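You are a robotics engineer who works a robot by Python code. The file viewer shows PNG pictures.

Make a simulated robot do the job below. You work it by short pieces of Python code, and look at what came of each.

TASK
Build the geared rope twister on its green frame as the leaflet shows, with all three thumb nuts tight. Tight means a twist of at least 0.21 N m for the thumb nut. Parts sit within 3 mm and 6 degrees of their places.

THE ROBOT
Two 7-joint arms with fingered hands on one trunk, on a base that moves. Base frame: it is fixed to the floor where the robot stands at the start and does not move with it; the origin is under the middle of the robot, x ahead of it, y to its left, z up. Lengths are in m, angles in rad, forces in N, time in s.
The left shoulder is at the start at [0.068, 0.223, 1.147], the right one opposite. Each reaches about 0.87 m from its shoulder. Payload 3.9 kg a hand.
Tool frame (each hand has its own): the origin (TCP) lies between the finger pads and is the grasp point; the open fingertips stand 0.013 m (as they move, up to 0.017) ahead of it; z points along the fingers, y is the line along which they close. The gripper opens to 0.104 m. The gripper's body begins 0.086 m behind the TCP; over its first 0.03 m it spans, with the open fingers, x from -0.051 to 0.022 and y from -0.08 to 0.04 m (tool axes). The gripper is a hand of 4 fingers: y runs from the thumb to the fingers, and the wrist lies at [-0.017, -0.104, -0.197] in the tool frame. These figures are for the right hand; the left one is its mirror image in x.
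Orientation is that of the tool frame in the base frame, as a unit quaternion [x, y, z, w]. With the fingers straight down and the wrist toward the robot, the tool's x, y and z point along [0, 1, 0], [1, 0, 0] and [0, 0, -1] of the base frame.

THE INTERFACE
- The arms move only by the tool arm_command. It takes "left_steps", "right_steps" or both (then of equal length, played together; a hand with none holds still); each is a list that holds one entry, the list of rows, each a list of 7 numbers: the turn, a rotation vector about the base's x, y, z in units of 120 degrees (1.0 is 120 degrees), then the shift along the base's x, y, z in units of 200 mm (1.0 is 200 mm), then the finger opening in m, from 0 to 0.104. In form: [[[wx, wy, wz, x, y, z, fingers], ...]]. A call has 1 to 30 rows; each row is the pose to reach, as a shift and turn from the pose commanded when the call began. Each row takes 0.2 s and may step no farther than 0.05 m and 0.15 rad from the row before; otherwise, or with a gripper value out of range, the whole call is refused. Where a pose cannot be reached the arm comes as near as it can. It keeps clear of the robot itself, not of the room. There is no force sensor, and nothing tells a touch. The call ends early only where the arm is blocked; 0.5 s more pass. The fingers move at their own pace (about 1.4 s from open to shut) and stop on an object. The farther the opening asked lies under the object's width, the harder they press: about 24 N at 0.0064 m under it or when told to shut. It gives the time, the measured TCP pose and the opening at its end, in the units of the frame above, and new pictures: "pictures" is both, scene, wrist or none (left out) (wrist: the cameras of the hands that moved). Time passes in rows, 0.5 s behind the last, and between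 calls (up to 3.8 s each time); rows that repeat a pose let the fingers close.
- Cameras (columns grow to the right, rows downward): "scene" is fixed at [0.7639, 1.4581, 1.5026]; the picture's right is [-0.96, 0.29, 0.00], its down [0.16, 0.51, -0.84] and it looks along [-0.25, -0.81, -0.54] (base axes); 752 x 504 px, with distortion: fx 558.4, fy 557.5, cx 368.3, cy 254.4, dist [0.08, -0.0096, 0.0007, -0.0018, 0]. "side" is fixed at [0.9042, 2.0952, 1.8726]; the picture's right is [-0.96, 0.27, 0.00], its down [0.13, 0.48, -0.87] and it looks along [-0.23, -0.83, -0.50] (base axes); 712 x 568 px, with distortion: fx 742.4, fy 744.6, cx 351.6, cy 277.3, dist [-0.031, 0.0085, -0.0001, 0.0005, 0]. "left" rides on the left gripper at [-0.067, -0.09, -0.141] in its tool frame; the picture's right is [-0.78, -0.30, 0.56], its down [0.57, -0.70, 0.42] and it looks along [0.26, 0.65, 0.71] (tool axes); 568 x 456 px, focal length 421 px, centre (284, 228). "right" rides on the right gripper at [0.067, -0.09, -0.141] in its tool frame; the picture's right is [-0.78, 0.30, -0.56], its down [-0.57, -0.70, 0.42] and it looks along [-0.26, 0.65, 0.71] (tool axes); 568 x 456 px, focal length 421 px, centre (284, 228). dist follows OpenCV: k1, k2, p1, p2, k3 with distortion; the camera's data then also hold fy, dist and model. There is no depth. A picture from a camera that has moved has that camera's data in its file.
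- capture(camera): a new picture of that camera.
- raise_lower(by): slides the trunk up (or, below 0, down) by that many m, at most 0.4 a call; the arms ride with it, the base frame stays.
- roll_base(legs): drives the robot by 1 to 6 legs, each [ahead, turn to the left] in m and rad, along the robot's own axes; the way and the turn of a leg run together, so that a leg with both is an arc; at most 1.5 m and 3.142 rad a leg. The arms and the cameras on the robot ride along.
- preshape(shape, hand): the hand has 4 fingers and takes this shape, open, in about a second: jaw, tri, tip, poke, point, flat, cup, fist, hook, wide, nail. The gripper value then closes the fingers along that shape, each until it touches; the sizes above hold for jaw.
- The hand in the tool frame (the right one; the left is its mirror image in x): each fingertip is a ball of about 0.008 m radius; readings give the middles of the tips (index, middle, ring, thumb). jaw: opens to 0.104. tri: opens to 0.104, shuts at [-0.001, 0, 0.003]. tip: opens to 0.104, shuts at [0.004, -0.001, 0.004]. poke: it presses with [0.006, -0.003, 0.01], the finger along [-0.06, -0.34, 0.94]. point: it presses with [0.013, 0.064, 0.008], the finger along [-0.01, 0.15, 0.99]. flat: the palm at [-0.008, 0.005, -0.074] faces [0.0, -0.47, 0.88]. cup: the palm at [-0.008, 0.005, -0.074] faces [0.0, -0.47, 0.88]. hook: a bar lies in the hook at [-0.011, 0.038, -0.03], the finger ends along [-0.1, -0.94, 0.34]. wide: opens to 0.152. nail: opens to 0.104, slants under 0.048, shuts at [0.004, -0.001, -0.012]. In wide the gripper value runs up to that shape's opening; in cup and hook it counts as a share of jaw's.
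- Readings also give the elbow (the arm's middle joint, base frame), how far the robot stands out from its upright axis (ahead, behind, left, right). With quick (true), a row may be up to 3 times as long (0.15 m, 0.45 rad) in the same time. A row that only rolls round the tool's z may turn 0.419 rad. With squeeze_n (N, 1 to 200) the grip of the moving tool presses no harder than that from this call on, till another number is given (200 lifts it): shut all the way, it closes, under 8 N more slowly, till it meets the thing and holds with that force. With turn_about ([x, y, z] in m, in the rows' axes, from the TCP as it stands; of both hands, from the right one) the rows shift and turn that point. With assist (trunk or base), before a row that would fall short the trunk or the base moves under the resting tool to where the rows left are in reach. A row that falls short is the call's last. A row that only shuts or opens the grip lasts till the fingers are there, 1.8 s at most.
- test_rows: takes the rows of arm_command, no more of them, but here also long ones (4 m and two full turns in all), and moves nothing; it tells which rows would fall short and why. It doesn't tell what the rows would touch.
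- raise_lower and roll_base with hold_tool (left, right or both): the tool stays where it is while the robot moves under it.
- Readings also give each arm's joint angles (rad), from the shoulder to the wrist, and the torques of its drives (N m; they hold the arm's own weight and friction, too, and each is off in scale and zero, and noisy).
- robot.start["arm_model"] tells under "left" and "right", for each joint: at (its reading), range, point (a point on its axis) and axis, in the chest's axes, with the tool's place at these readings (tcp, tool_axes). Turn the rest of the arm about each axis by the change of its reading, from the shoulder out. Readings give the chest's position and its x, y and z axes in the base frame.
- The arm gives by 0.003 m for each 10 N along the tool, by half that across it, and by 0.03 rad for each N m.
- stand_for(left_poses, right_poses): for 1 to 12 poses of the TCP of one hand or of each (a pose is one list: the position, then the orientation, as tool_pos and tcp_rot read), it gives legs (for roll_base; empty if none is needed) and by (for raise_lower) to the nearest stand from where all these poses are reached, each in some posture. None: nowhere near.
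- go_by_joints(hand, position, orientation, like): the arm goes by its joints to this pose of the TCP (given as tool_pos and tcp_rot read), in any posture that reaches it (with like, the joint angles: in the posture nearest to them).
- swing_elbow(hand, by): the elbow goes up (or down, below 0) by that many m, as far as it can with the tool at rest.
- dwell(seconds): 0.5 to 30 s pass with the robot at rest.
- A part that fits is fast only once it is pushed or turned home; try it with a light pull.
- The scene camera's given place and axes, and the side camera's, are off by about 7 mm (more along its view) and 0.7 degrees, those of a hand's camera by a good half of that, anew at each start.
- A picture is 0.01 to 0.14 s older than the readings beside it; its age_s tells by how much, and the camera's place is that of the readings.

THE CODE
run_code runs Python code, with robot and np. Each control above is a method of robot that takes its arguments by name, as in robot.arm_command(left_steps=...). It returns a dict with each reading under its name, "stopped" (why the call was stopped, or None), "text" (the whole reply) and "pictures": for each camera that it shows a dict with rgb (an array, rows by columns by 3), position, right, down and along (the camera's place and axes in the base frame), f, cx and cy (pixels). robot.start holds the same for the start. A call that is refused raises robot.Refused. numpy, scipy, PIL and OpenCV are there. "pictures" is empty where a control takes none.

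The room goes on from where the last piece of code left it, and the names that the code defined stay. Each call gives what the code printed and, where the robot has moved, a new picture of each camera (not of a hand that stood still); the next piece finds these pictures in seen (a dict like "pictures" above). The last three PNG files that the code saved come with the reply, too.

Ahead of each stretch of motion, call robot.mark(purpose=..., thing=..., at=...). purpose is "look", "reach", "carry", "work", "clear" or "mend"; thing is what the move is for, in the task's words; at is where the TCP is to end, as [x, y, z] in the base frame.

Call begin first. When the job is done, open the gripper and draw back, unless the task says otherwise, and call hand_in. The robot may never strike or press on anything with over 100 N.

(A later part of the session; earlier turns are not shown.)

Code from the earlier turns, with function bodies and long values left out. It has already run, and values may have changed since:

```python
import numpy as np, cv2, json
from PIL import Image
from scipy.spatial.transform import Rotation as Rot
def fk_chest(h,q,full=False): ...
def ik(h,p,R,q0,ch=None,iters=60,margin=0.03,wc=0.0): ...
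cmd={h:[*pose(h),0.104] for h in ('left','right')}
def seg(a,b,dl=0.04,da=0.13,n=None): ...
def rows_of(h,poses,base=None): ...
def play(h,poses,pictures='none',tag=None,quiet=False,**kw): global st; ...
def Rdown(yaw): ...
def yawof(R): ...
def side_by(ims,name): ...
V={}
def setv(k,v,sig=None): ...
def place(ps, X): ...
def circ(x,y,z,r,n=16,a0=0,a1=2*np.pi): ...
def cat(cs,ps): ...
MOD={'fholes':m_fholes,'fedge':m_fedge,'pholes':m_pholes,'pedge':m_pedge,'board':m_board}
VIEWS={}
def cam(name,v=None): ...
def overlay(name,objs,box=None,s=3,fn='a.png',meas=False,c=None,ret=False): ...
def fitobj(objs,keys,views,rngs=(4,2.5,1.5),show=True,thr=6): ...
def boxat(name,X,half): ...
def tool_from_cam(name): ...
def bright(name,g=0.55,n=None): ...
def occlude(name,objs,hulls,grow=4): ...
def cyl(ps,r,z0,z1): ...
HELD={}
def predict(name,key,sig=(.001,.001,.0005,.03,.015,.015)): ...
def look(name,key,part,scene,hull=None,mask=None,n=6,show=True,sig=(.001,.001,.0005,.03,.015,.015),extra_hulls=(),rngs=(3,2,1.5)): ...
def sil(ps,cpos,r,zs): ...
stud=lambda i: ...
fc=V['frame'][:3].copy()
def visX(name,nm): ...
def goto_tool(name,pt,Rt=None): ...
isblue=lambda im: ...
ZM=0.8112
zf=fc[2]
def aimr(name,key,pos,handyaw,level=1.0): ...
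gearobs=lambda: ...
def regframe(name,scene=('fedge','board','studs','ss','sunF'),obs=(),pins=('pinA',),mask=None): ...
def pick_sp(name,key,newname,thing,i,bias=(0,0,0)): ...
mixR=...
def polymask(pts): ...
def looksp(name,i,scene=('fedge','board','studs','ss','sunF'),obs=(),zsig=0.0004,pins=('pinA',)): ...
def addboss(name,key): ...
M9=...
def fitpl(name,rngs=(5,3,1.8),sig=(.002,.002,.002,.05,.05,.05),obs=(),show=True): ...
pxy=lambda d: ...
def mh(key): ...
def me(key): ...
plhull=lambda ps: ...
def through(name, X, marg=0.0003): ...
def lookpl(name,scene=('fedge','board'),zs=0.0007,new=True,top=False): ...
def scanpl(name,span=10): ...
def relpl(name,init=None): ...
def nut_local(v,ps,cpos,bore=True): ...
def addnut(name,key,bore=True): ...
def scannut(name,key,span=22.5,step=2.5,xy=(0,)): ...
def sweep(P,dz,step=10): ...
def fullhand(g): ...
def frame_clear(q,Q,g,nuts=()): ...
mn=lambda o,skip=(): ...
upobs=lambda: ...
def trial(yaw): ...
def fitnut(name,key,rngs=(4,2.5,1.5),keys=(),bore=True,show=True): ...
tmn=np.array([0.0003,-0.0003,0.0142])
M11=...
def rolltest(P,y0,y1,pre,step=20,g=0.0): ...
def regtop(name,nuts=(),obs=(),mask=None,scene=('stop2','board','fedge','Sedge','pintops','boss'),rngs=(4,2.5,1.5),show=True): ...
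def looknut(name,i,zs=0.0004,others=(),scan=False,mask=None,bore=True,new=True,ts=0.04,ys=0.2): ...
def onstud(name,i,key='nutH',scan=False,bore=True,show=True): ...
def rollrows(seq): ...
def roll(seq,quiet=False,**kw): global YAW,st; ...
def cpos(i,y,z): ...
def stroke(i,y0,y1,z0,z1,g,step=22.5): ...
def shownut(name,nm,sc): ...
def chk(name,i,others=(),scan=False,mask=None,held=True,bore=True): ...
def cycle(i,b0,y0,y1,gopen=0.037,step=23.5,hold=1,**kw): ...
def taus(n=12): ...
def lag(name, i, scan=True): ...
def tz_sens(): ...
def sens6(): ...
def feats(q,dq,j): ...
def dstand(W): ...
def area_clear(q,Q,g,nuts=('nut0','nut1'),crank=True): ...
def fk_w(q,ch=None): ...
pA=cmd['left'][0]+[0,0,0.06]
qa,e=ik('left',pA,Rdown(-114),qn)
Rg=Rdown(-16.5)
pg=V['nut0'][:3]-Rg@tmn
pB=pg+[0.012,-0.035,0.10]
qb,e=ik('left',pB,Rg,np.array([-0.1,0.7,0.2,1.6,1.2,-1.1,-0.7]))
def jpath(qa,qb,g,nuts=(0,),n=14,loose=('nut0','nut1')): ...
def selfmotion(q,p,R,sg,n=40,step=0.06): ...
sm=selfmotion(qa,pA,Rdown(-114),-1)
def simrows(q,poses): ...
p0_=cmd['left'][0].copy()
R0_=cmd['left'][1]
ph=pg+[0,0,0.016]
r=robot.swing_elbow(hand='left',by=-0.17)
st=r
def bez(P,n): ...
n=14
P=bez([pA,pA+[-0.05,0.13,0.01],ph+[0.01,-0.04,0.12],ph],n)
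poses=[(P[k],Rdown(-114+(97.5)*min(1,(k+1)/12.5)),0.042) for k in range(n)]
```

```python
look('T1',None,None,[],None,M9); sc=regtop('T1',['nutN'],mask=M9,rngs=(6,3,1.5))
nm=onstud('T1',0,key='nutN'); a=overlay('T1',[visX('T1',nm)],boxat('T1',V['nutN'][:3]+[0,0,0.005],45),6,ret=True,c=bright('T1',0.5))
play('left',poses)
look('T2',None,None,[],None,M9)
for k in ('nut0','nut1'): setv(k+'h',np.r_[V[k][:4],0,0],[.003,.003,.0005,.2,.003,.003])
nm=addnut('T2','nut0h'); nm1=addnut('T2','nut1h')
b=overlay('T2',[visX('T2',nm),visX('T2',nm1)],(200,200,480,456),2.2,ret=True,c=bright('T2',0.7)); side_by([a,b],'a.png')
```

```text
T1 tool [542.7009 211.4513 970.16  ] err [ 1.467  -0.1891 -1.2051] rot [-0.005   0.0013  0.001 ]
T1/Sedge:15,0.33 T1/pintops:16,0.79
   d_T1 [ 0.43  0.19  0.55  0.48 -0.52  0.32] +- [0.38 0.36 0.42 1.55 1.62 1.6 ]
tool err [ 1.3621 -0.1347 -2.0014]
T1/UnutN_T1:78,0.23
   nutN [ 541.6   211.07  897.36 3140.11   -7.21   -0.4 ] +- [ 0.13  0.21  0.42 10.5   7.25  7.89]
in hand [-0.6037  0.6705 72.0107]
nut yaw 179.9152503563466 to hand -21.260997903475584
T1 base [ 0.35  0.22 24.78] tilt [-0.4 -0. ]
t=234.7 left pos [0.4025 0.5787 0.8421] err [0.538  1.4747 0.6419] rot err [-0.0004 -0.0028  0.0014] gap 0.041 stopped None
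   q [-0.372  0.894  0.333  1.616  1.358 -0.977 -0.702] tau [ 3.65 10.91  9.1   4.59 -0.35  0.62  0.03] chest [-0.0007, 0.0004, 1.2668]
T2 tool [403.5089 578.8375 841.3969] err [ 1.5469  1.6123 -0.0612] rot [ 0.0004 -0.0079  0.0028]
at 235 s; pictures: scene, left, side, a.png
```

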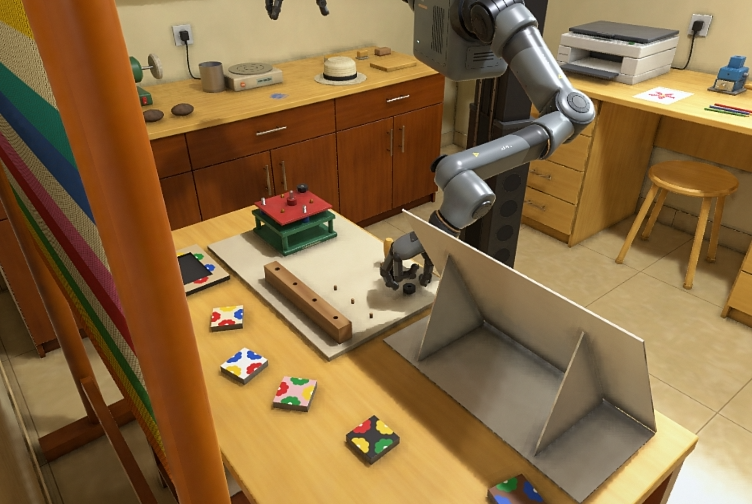

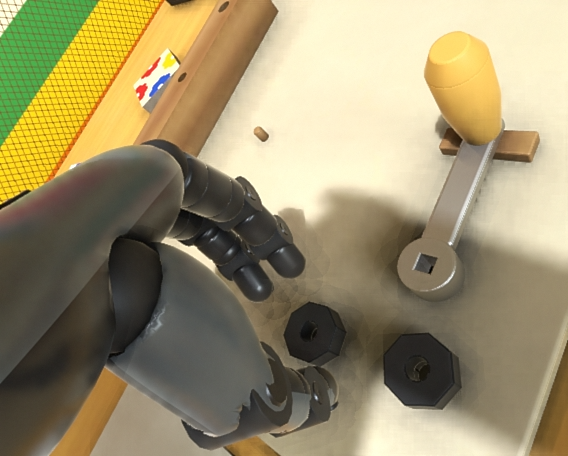

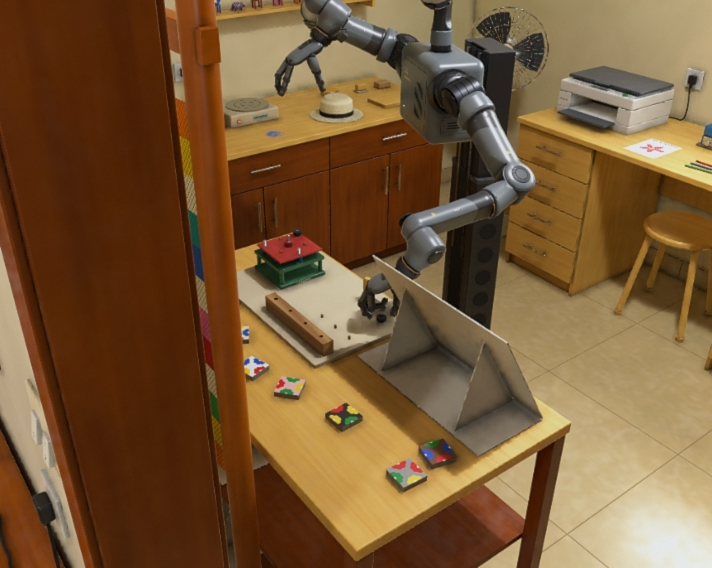

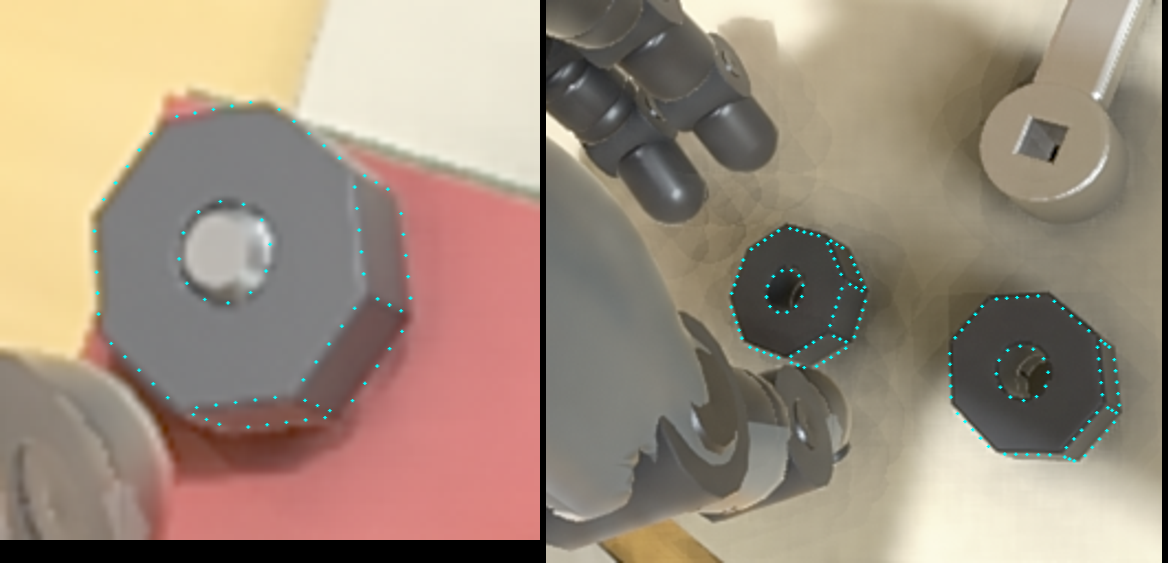

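```python
for k in ('nut0h','nut1h'):
    fitnut('T2',k,(3,2,1.5)); print(V[k][:3]*1000)
Rg=Rdown(np.degrees(V['nut0h'][3])); pg=V['nut0h'][:3]-Rg@tmn; pg[2]=ZM+tmn[2]
pc,Rc=goto_tool('T2',pg,Rg); print(pg,pc,cmd['left'][0],yawof(Rc),Rc[:,2])
print(area_clear(pg,Rg,0.042,('nut1h',)))
Image.fromarray(overlay('T2',[],(380,20,560,320),4,ret=True)).save('a.png')
```

```text
T2/Unut0h_T2:78,0.36
   nut0h [ 401.8   576.95  811.83 -327.67    0.11   -1.09] +- [0.24 0.11 0.36 9.2  2.95 2.93]
in hand [-2.3661 -1.3322 29.5544]
nut yaw -18.77425730522487 to hand -2.4321539139051502
[401.7979 576.9539 811.8273]
T2/Unut1h_T2:69,0.56
   nut1h [356.42 553.97 812.54  16.11   0.34  -1.9 ] +- [0.13 0.07 0.34 9.65 2.96 2.93]
in hand [-37.1917 -38.407   28.4695]
nut yaw 0.9229349624434113 to hand 17.26503835376313
[356.4152 553.9663 812.5449]
[0.402  0.5766 0.8254] [0.4004 0.575  0.8255] [0.402  0.5772 0.8415] -18.933272987920795 [-0.0079 -0.0001 -1.    ]
{'stand': 25.5, 'hub': 35.9, 'knob': 77.0, 'arm': 39.2, 'nut1h': 11.4, 'peg0': 88.8, 'peg1': 59.8, 'peg2': 68.3}
at 235 s; pictures: a.png
```

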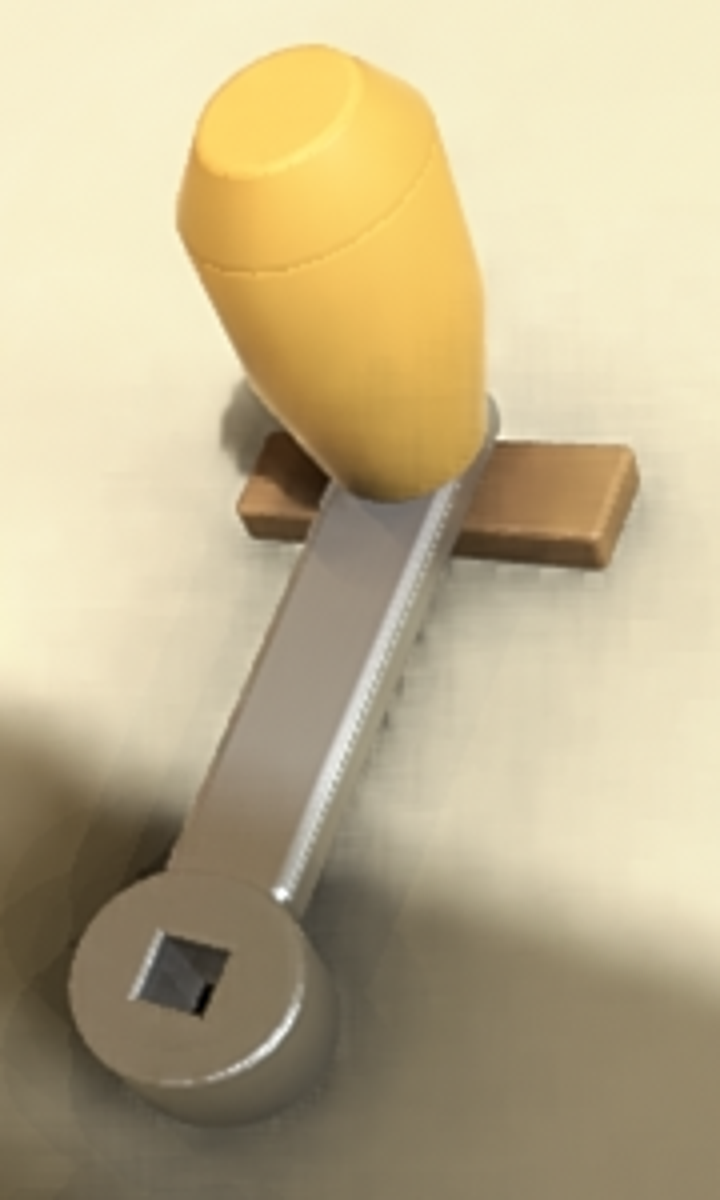

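```python
pc2=np.array([0.4006,0.5753,0.8260]); Rc2=mixR(Rdown(-18.9),Rc,0.5) if False else Rot.from_rotvec([0,0.004,0]).as_matrix()@Rdown(-18.9)
print(Rc2[:,2])
play('left',[(pc2+[0.0003,0.0003,0.008],Rc2,0.042),(pc2,Rc2,0.042),(pc2,Rc2,0.0),(pc2,Rc2,0.0)],squeeze_n=12)
look('T3',None,None,[],None,M11); setv('nutH',V['nut0h'],[.002,.002,.0007,.1,.01,.01]); nm=fitnut('T3','nutH',(3,2,1.5)); print(st['left_fingertips'])
side_by([overlay('T3',[visX('T3',nm)],(225,260,365,400),5,ret=True,c=bright('T3',0.5))],'a.png')
```

```text
[-0.004  0.    -1.   ]
t=237.0 left pos [0.4004 0.5741 0.8255] err [-0.2 -1.2 -0.5] rot err [ 0.0012 -0.0056  0.0017] gap 0.0204 stopped None
   q [-0.347  0.885  0.305  1.573  1.375 -0.979 -0.775] tau [ 4.21 11.37  8.52  4.53 -0.26  0.45  0.01] chest [-0.0009, 0.0001, 1.2668]
T3 tool [401.1165 575.6876 826.1061] err [0.5165 0.3876 0.1061] rot [ 0.0032 -0.0045  0.0012]
T3/UnutH_T3:38,0.68
   nutH [ 399.95  577.88  811.53 -306.56    6.39   -0.24] +- [ 0.46  0.21  0.59 14.5   9.02  9.24]
in hand [ 1.6535 -1.8066 14.5802]
nut yaw -17.564590063792373 to hand 1.2677698192648954
[[-0.0075, 0.0134, 0.0039], [0.0106, 0.0175, 0.0035], [0.0303, -0.0067, -0.0542], [0.0003, -0.0232, 0.0029]]
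at 237 s; pictures: scene, left, side, a.png
```

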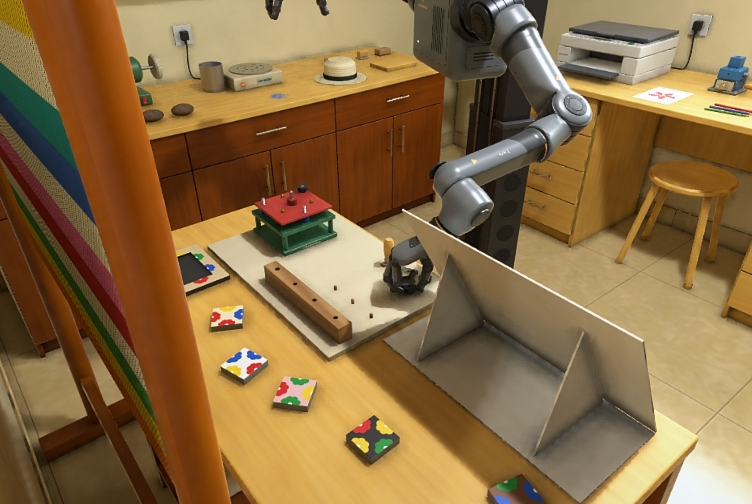

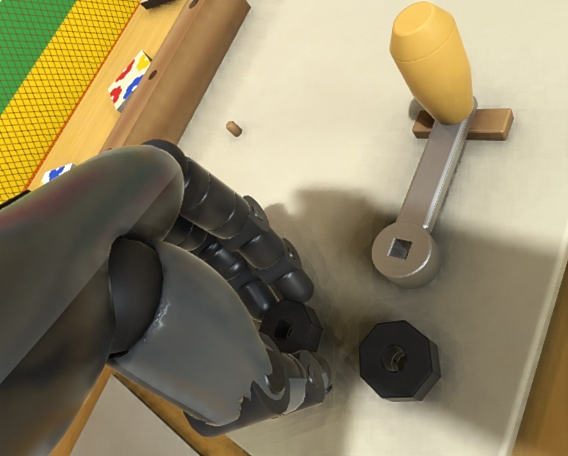

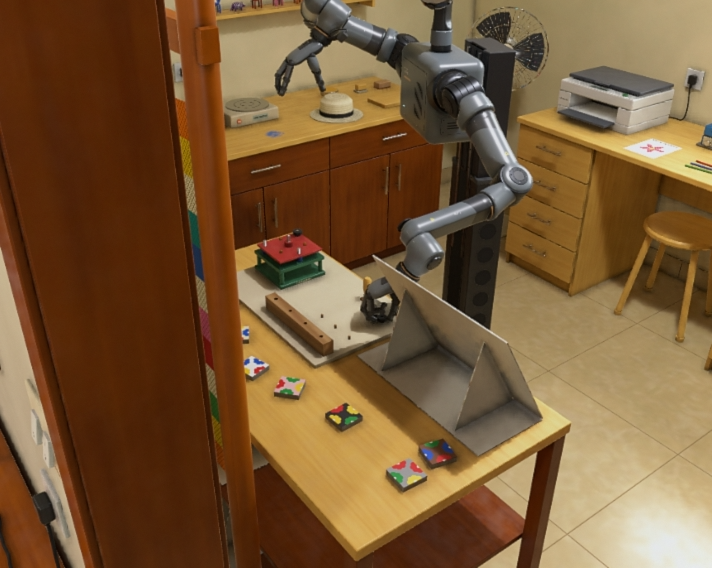

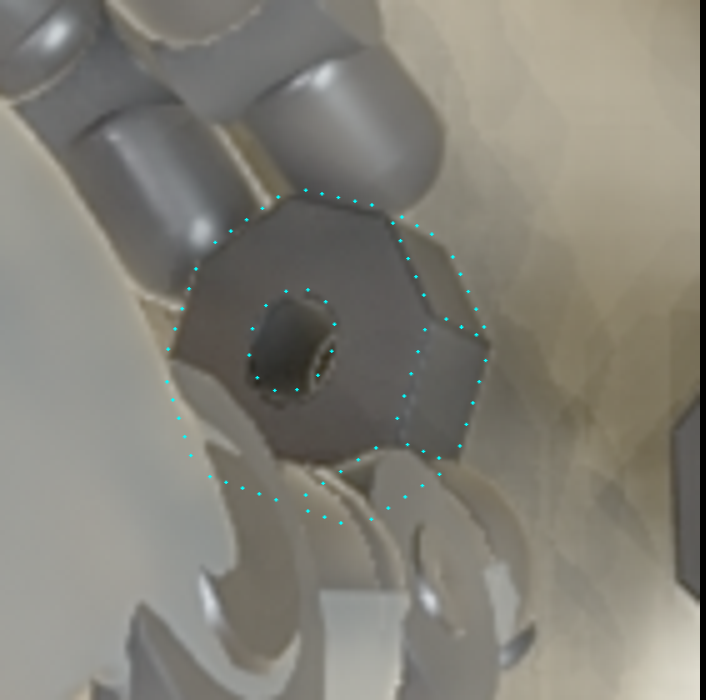

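```python
robot.mark(purpose='carry',thing='second thumb nut',at=[float(x) for x in stud(1)+[0,0,0.044]])
play('left',[(pc2+[0,0,0.008],Rc2,0.0),(pc2+[0.001,-0.001,0.025],Rc2,0.0)])
look('T4',None,None,[],None,M11); predict('T4','nutH',(.002,.002,.001,.2,.04,.04)); print(scannut('T4','nutH',span=10,xy=(-0.002,-0.001,0,0.001,0.002))); nm=fitnut('T4','nutH',(3,2,1.5)); print(st['left_fingertips'], np.degrees(V['nutH'][4:]))
side_by([overlay('T4',[visX('T4',nm)],(225,260,365,400),5,ret=True,c=bright('T4',0.5)),overlay('T4',[],(225,260,365,400),5,ret=True,c=bright('T4',0.4))],'a.png')
```

```text
t=237.9 left pos [0.4011 0.5743 0.8503] err [-0.5  0.  -0.7] rot err [ 0.004  -0.0061  0.0017] gap 0.0204 stopped None
   q [-0.382  0.908  0.346  1.639  1.381 -1.009 -0.726] tau [ 4.51 11.41  9.04  4.18 -0.17  0.44 -0.03] chest [-0.001, 0.0001, 1.2668]
T4 tool [402.4063 574.8247 851.6601] err [0.8063 0.5247 0.6601] rot [ 0.0028 -0.0051 -0.0016]
(2.65936948158944, np.float64(5.0), 0.001, 0)
T4/UnutH_T4:47,0.26
   nutH [ 402.31  576.64  837.32 -265.46   -8.77    8.98] +- [ 0.66  0.23  0.76 14.28 14.73 14.14]
in hand [ 1.6458 -0.6858 14.3499]
nut yaw -15.209590848206323 to hand 3.7829119793710575
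[[-0.0085, 0.0153, 0.0032], [0.0104, 0.0166, 0.0031], [0.0296, -0.0069, -0.061], [0.0007, -0.02, 0.0028]] [-0.5023  0.5147]
at 238 s; pictures: scene, left, side, a.png
```

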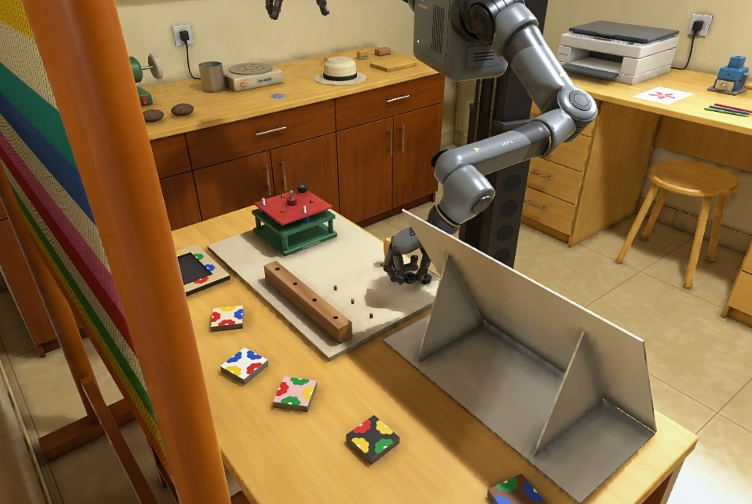

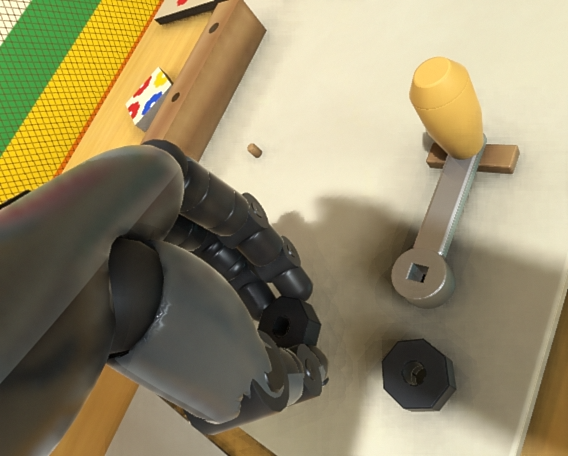

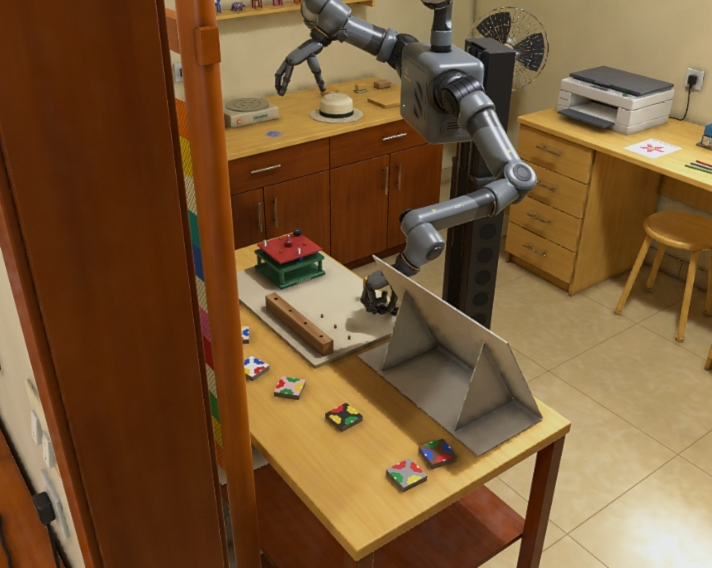

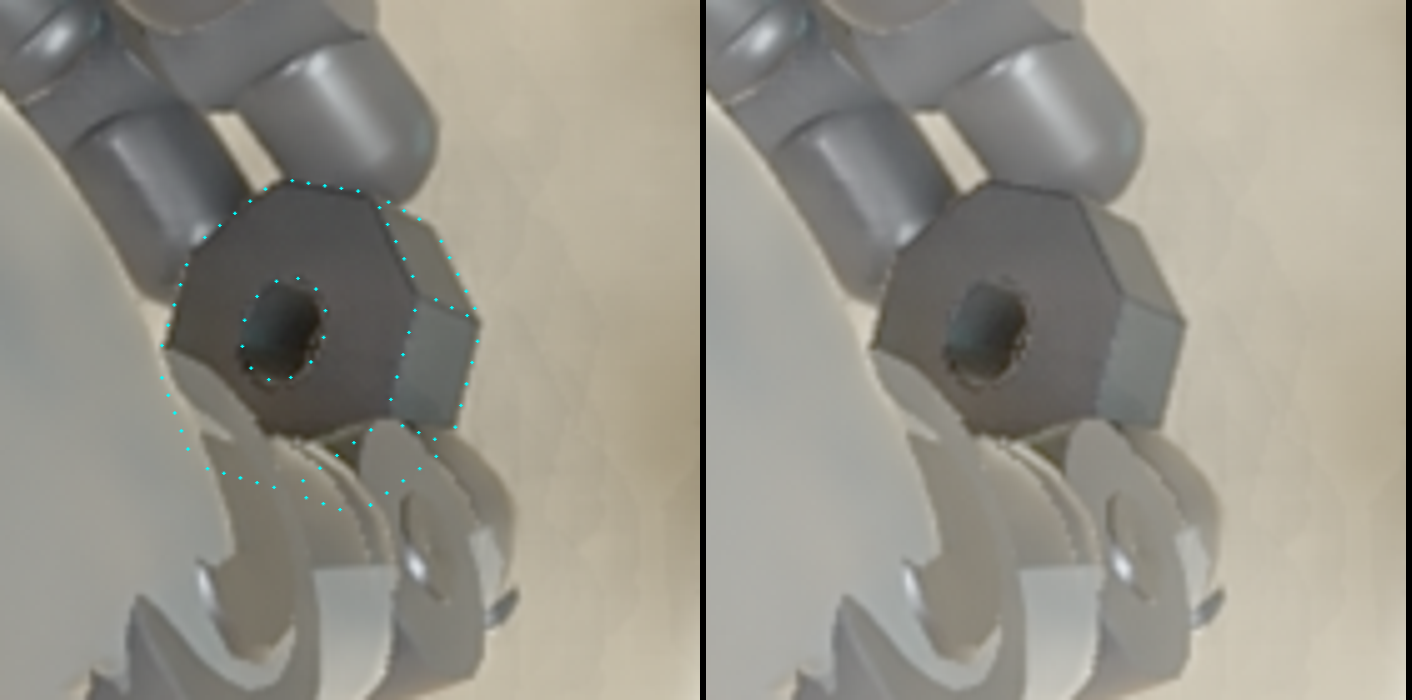

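```python
q=np.array(st['left_joint angles'])
for i in (1,2):
    P=stud(i)+[0,0,0.044]; qq,e=ik('left',P,Rdown(0),np.array([0.4,0.4,-0.1,1.7,0.3,-1.4,0.3]))
    out={0:qq}
    for sg in (1,-1):
        q_=qq.copy()
        for y in range(sg*10,sg*221,sg*10):
            q_,e=ik('left',P,Rdown(y),q_)
            if e>3e-4: break
            out[y]=q_
    print('stud',i)
    for y in sorted(out)[::2]:
        print(y,out[y].round(2),mn(frame_clear(stud(i)+[0,0,0.039],Rdown(y),0.037,(0,) if i==1 else (0,1)),('plate',f's{i}')),mn(frame_clear(stud(i)+[0,0,0.039],Rdown(y),0.025,(0,) if i==1 else (0,1)),('plate',f's{i}')),fk_w(out[y])[2][3].round(2))
    print(min(out),max(out))
```

```text
stud 1
-110 [ 1.07  0.47 -0.41  0.54  1.36 -1.73 -1.82] (16.4, 'p0') (16.4, 'p0') [0.35 0.29 1.18]
-90 [ 0.81  0.55 -0.29  0.99  1.33 -1.6  -1.38] (26.3, 'p0') (26.2, 'p0') [0.31 0.33 1.13]
-70 [ 0.64  0.57 -0.22  1.26  1.21 -1.44 -1.  ] (19.0, 'p2') (22.5, 'p2') [0.27 0.35 1.09]
-50 [ 0.5   0.54 -0.19  1.45  0.99 -1.31 -0.61] (18.7, 'boss') (21.0, 'boss') [0.24 0.35 1.07]
-30 [ 0.41  0.48 -0.18  1.58  0.7  -1.25 -0.23] (11.3, 'boss') (15.1, 'boss') [0.22 0.34 1.04]
-10 [ 0.36  0.38 -0.19  1.63  0.37 -1.25  0.15] (11.1, 'boss') (15.1, 'boss') [0.21 0.32 1.03]
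10 [ 0.36  0.29 -0.21  1.61  0.06 -1.32  0.5 ] (12.3, 'p0') (15.1, 'p0') [0.21 0.29 1.02]
30 [ 0.4   0.19 -0.23  1.54 -0.19 -1.43  0.83] (11.4, 'p0') (14.5, 'p0') [0.22 0.26 1.02]
50 [ 0.48  0.11 -0.22  1.4  -0.37 -1.56  1.14] (17.3, 'p0') (20.0, 'p0') [0.23 0.23 1.02]
70 [ 0.58  0.04 -0.17  1.23 -0.48 -1.71  1.44] (26.1, 'p0') (26.5, 'frame') [0.26 0.21 1.04]
90 [ 0.73 -0.01 -0.1   1.   -0.51 -1.84  1.74] (16.5, 'p2') (18.5, 'p2') [0.29 0.19 1.07]
110 [ 0.91 -0.03  0.01  0.72 -0.48 -1.92  2.07] (10.7, 'p2') (14.8, 'p2') [0.32 0.17 1.11]
130 [ 1.23  0.02  0.11  0.18 -0.3  -1.86  2.46] (9.2, 'boss') (11.7, 'boss') [0.36 0.17 1.19]
-110 130
stud 2
-200 [ 1.08  0.82 -1.2   1.19  1.54 -1.98 -2.91] (7.6, 'p2') (11.3, 'p2') [0.33 0.37 1.2 ]
-180 [ 1.06  0.79 -1.1   1.06  1.63 -1.98 -2.67] (11.5, 'p2') (15.2, 'p2') [0.33 0.36 1.2 ]
-160 [ 0.98  0.77 -0.88  1.    1.63 -1.98 -2.4 ] (10.3, 'p1') (10.6, 'p1') [0.32 0.37 1.18]
-140 [ 0.83  0.73 -0.55  1.04  1.53 -1.98 -2.1 ] (2.2, 'p1') (3.6, 'p1') [0.3  0.37 1.15]
-120 [ 0.69  0.71 -0.31  1.15  1.45 -1.91 -1.79] (4.5, 'p1') (6.3, 'shaft') [0.27 0.38 1.12]
-100 [ 0.55  0.72 -0.19  1.31  1.44 -1.76 -1.48] (-2.3, 'boss') (-1.0, 'boss') [0.24 0.39 1.1 ]
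-80 [ 0.4   0.72 -0.09  1.49  1.36 -1.6  -1.17] (-8.2, 'shaft') (-5.3, 'shaft') [0.21 0.4  1.08]
-60 [ 0.27  0.69 -0.03  1.66  1.21 -1.44 -0.84] (-8.2, 'shaft') (-5.3, 'shaft') [0.17 0.4  1.06]
-40 [ 0.16  0.62 -0.01  1.8   0.96 -1.33 -0.48] (-2.3, 'boss') (-1.1, 'boss') [0.15 0.39 1.04]
-20 [ 0.1   0.53 -0.02  1.89  0.65 -1.29 -0.12] (4.4, 'p2') (6.6, 'p2') [0.13 0.37 1.02]
0 [ 0.08  0.41 -0.06  1.93  0.31 -1.32  0.22] (2.2, 'p2') (3.6, 'p2') [0.12 0.34 1.  ]
20 [ 0.1   0.3  -0.1   1.9  -0.   -1.4   0.55] (10.3, 'p2') (10.5, 'p2') [0.13 0.31 0.99]
40 [ 0.15  0.21 -0.13  1.82 -0.26 -1.52  0.85] (10.8, 'p1') (13.1, 'p1') [0.15 0.28 0.99]
60 [ 0.24  0.12 -0.12  1.7  -0.45 -1.66  1.12] (7.7, 'p1') (11.4, 'p1') [0.17 0.25 0.99]
80 [ 0.34  0.05 -0.07  1.55 -0.58 -1.81  1.39] (7.5, 'boss') (9.1, 'boss') [0.2  0.23 1.  ]
100 [ 0.47 -0.01  0.01  1.37 -0.65 -1.95  1.66] (-0.4, 'shaft') (3.2, 'shaft') [0.23 0.21 1.02]
120 [ 0.66 -0.18  0.35  1.15 -0.91 -1.97  1.87] (2.6, 'boss') (5.4, 'boss') [0.26 0.16 1.05]
140 [ 0.91 -0.24  0.78  0.95 -1.14 -1.98  2.13] (10.4, 'boss') (12.0, 'boss') [0.3  0.14 1.1 ]
160 [ 1.14 -0.2   1.23  0.76 -1.32 -1.98  2.46] (7.6, 'p2') (11.3, 'p2') [0.33 0.14 1.15]
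180 [ 1.28 -0.08  1.59  0.61 -1.43 -1.98  2.81] (11.5, 'p2') (15.2, 'p2') [0.36 0.17 1.18]
-200 190
at 238 s; pictures: none, as the robot has not moved
```

```python
t_,Q=HELD['nutH']; Y0=118.0; Rh=Rdown(Y0); ph=stud(1)+[0,0,0.0403+0.0045]-Rh@t_
p0_=cmd['left'][0]; n=18; P=bez([p0_,p0_+[0.02,-0.03,0.15],ph+[-0.02,0.05,0.10],ph],n); y0_=yawof(cmd['left'][1])
poses=[(P[k],Rdown(y0_+(Y0-y0_)*np.clip((k+0.5)/17.0,0,1)),0.0) for k in range(n)]
for p,R,g in poses: print(p.round(3),round(yawof(R)),mn(frame_clear(p,R,0.025,(0,))),mn(area_clear(p,R,0.025,('nut1h',))))
tr=robot.test_rows(left_steps=rows_of('left',poses))['text']; print(tr)
if 'every row is in reach' in tr:
    play('left',poses)
    nm,sc=looknut('T5',1,others=['nutN'],ts=0.01); shownut('T5',nm,sc)
```

```text
[0.404 0.57  0.867] -15 (222.1, 'frame') (33.4, 'nut1h')
[0.41  0.563 0.885] -7 (221.7, 'frame') (49.4, 'nut1h')
[0.418 0.552 0.904] 1 (219.4, 'frame') (67.0, 'stand')
[0.429 0.538 0.922] 9 (210.7, 'frame') (66.9, 'knob')
[0.443 0.52  0.939] 17 (199.1, 'frame') (65.4, 'knob')
[0.459 0.5   0.954] 25 (182.4, 'plate') (72.6, 'knob')
[0.477 0.478 0.966] 33 (163.3, 'plate') (87.2, 'knob')
[0.496 0.454 0.976] 41 (139.0, 'plate') (107.7, 'knob')
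[0.515 0.429 0.983] 50 (116.6, 'plate') (132.4, 'knob')
[0.535 0.403 0.988] 58 (92.3, 's2') (156.9, 'knob')
[0.555 0.378 0.99 ] 66 (73.7, 's2') (176.4, 'knob')
[0.573 0.353 0.989] 74 (64.5, 's2') (196.5, 'knob')
[0.591 0.329 0.986] 82 (55.6, 'shaft') (214.0, 'knob')
[0.607 0.307 0.979] 90 (46.3, 'shaft') (228.2, 'peg0')
[0.621 0.287 0.97 ] 98 (46.8, 'shaft') (240.7, 'peg0')
[0.632 0.271 0.959] 106 (33.3, 's1') (251.0, 'peg0')
[0.64  0.258 0.945] 114 (21.0, 's1') (257.2, 'peg0')
[0.644 0.249 0.932] 118 (14.4, 's1') (258.0, 'peg0')
every row is in reach
left fingertips at the last pose, as now bent (base frame): [[0.644, 0.266, 0.929], [0.626, 0.259, 0.928], [0.62, 0.229, 0.993], [0.653, 0.231, 0.929]]
t=242.2 left pos [0.643  0.2489 0.9315] err [-0.8492 -0.3221 -0.2278] rot err [0.0049 0.0053 0.0003] gap 0.0204 stopped None
   q [ 0.993 -0.028  0.084  0.62  -0.476 -1.97   2.178] tau [20.2   2.51 -0.37  6.76 -1.19 -0.36 -0.03] chest [0.0013, -0.0007, 1.2685]
T5 tool [642.1186 246.6514 932.7201] err [-1.7306 -2.5707  0.9923] rot [0.0042 0.0046 0.0004]
T5/fedge:1,1.41 T5/Sedge:4,0.15
   d_T5 [-0.21 -0.32 -0.05 -0.94  0.62  0.  ] +- [0.55 0.48 0.6  1.67 1.87 1.99]
tool err [-1.9016 -2.178   1.3922]
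T5/UnutH_T5:49,0.70
   nutH [ 640.73  245.8   918.68 2161.39    1.38  -20.01] +- [ 0.3   0.21  0.37 14.48  8.97  7.99]
in hand [ 1.6271 -0.627  14.4365]
nut yaw 123.83841746389226 to hand 5.833079311424655
base-stud [-1.9887 -2.044  46.1053] tilt [ 0.0793 -1.1464]
at 242 s; pictures: scene, left, side, a.png
```

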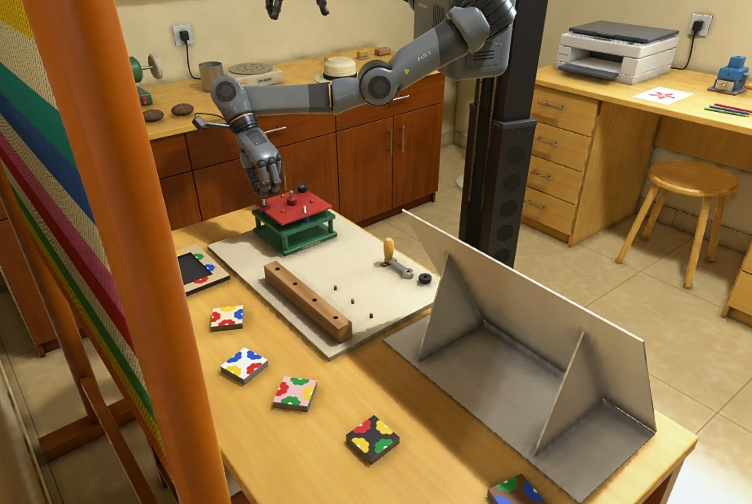

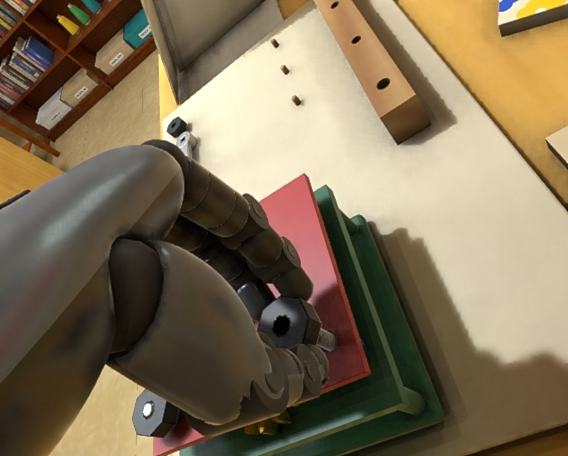

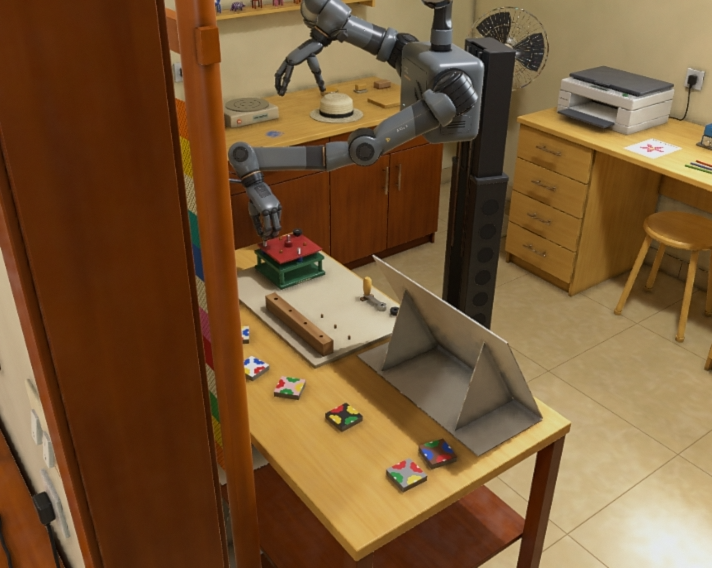

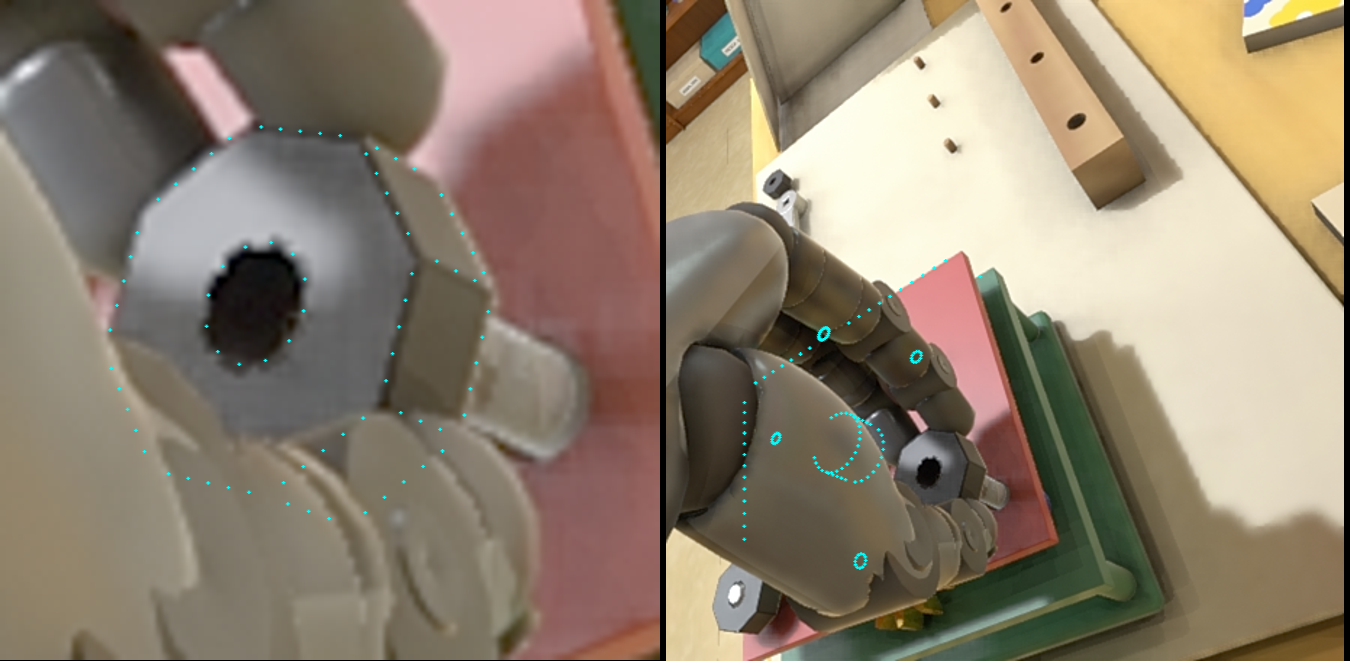

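```python
print(V['plS'],V['frame'],zf)
X,_=sil(np.r_[stud(1),0],cam('T5')['position'],0.004,np.arange(0.0245,0.0404,0.002)); Xs=place(np.r_[stud(1),0],np.vstack([X,circ(0,0,0.0244,0.004,24)[0]]))
nmN=addnut('T5','nutN')
a=overlay('T5',['Sedge','fedge',Xs],(280,160,460,440),4,ret=True,c=bright('T5',0.6))
b=overlay('T5',['Sedge','fedge',visX('T5',nmN)],(110,370,300,456),4,ret=True,c=bright('T5',0.6)); side_by([a,b],'a.png')
```

```text
[ 0.5779  0.2672  0.897  -2.7877  0.0001 -0.0017] [ 0.5783  0.2669  0.8726 -2.792 ] 0.8725778902114719
at 242 s; pictures: a.png
```

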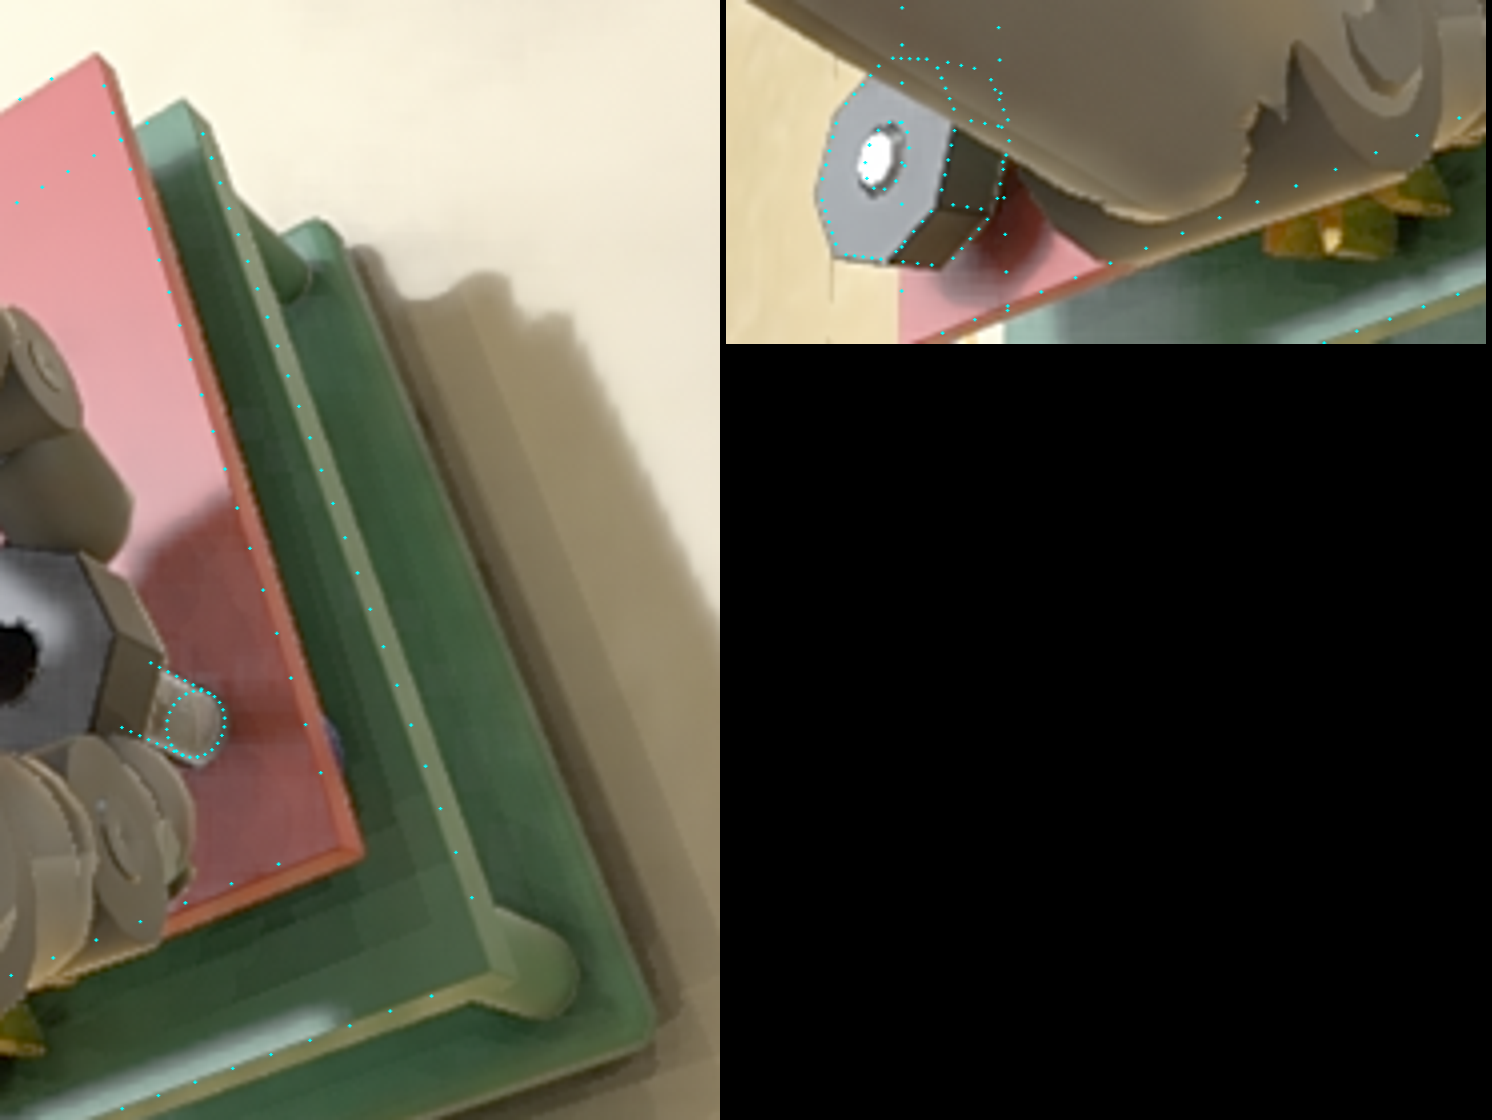

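```python
def reg2(name,i,seated=(),held='nutH',mask=None,rngs=(2.5,1.8,1.2),extra=()):
    w=VIEWS[name]; w['mask']=M11 if mask is None else mask; cp_=np.array(cam(name)['position'])
    nh=[cyl(V[k],0.0145,0,0.015) for k in ([held] if held else [])]; ns=[cyl(V[k],0.0145,0,0.015) for k in seated]; sc=['Sedge','fedge','pintops']
    occlude(name,['fedge'],[plhull(V['plS'])]+upobs()+gearobs()+nh+ns+list(extra),3); occlude(name,['Sedge'],upobs()+nh+ns+list(extra),3); occlude(name,['pintops'],nh+ns+upobs()[6:]+list(extra),2)
    if i is not None:
        ps=np.r_[stud(i),0]; c_=sil(ps,cp_,0.004,np.arange(0.0255,0.039,0.001)); az=np.arctan2(*(cp_-stud(i))[[1,0]])
        cs=[c_,circ(0,0,0.0244,0.004,12,az-1.3,az+1.3)]; nm='st_'+name; MOD[nm]=lambda v:cat(cs,ps); occlude(name,[nm],nh,2); sc.append(nm)
    for k in seated:
        nm=addnut(name,k); u0=w['use'][nm].copy(); occlude(name,[nm],nh+list(extra),2); w['use'][nm]&=u0; sc.append(nm)
    fitobj(sc,['d_'+name],[name],rngs,True,thr=3)
    p,R=tool_from_cam(name); print('tool err',(p-cmd['left'][0])*1000); return sc
def looknut2(name,i,seated,new=True,zs=0.0003):
    if new: look(name,'nutH',None,[],lambda ps:cyl(ps,0.014,0,0.015),M11)
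    sc=reg2(name,i,seated); predict(name,'nutH',(.002,.002,zs,.2,.008,.008)); nm=fitnut(name,'nutH',(2.5,1.5,1.2))
    print('base-stud',(V['nutH'][:3]-stud(i))*1000,'tilt',np.degrees(V['nutH'][4:])); shownut(name,nm,sc)
V['nutN'][:2]=stud(0)[:2]; V['nutN'][2]=fc[2]+0.0245; V['nutN'][4:]=0
looknut2('T5',1,['nutN'],new=False)
```

```text
T5/fedge:37,0.14 T5/Sedge:11,1.05 T5/st_T5:13,0.54 T5/UnutN_T5:53,0.35
   d_T5 [-0.2  -0.22 -0.07 -1.77 -2.78 -0.64] +- [0.34 0.33 0.22 1.46 1.31 1.02]
tool err [-1.4112 -2.0649  1.0681]
T5/UnutH_T5:46,0.54
   nutH [ 641.26  245.91  918.32 2158.64   -1.91  -27.48] +- [ 0.23  0.17  0.29 14.18  7.4   6.57]
in hand [ 1.6235 -0.6358 14.4683]
nut yaw 123.68082107072767 to hand 5.810783151823017
base-stud [-1.456  -1.938  45.7466] tilt [-0.1096 -1.5745]
at 242 s; pictures: a.png
```

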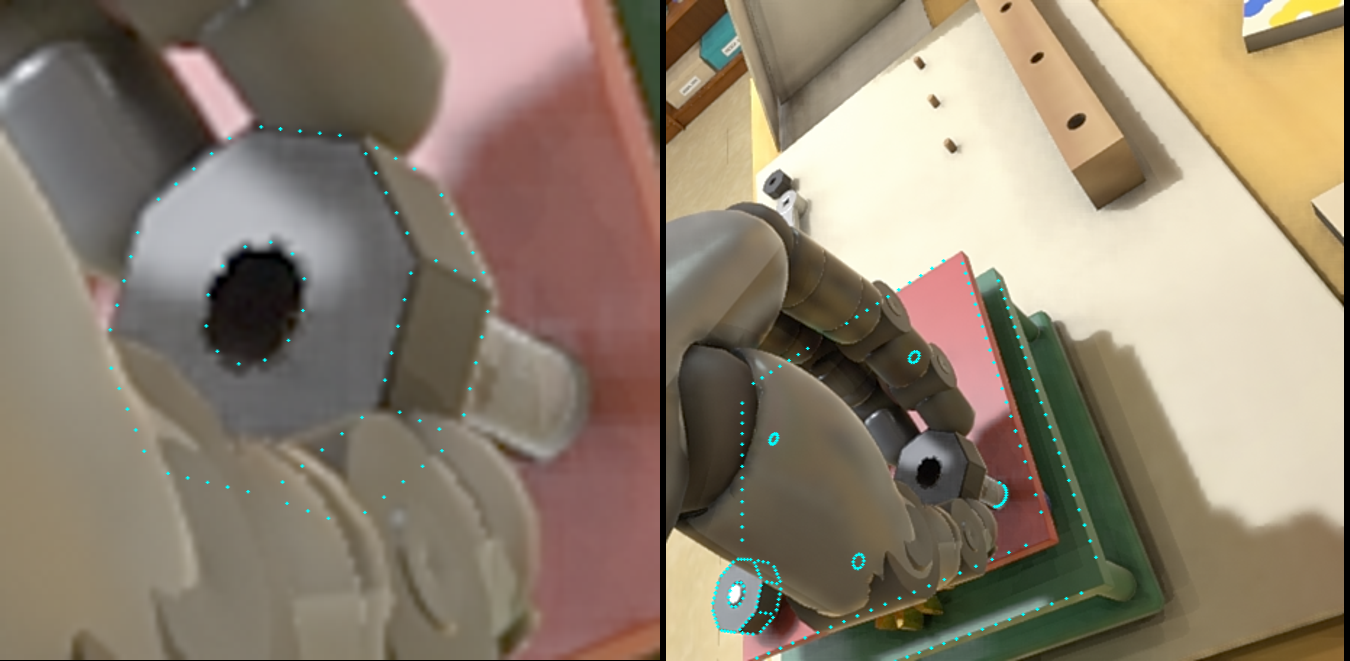

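```python
p=cmd['left'][0]+[0.0013,0.0017,-0.0043]; R=cmd['left'][1]
play('left',[(p,R,0.0)])
looknut2('T6',1,['nutN'])
```

```text
t=242.8 left pos [0.6455 0.2507 0.9281] err [ 0.3508 -0.2221  0.6722] rot err [ 0.0044  0.0073 -0.0016] gap 0.0206 stopped None
   q [ 1.005 -0.024  0.084  0.588 -0.468 -1.951  2.187] tau [19.3   2.85 -0.22  7.17 -1.25 -0.22  0.02] chest [0.0016, -0.0008, 1.2685]
T6 tool [645.0799 249.0174 929.042 ] err [-0.0692 -1.9047  1.6142] rot [ 0.0035  0.0061 -0.0032]
T6/Sedge:10,1.09 T6/fedge:38,0.09 T6/UnutN_T6:59,0.46
   d_T6 [-0.49  0.66  0.07  0.73 -0.68 -0.4 ] +- [0.37 0.34 0.22 1.45 1.38 1.02]
tool err [-0.5497 -2.6321  1.4638]
T6/UnutH_T6:46,0.37
   nutH [ 643.7   247.32  914.41 2123.74   -6.57  -26.7 ] +- [ 0.23  0.18  0.29 14.15  7.37  6.29]
in hand [ 1.1938 -0.5074 14.4843]
nut yaw 121.6811311918771 to hand 3.8719030805289805
base-stud [ 0.9807 -0.5221 41.8317] tilt [-0.3763 -1.5297]
at 243 s; pictures: scene, left, side, a.png
```

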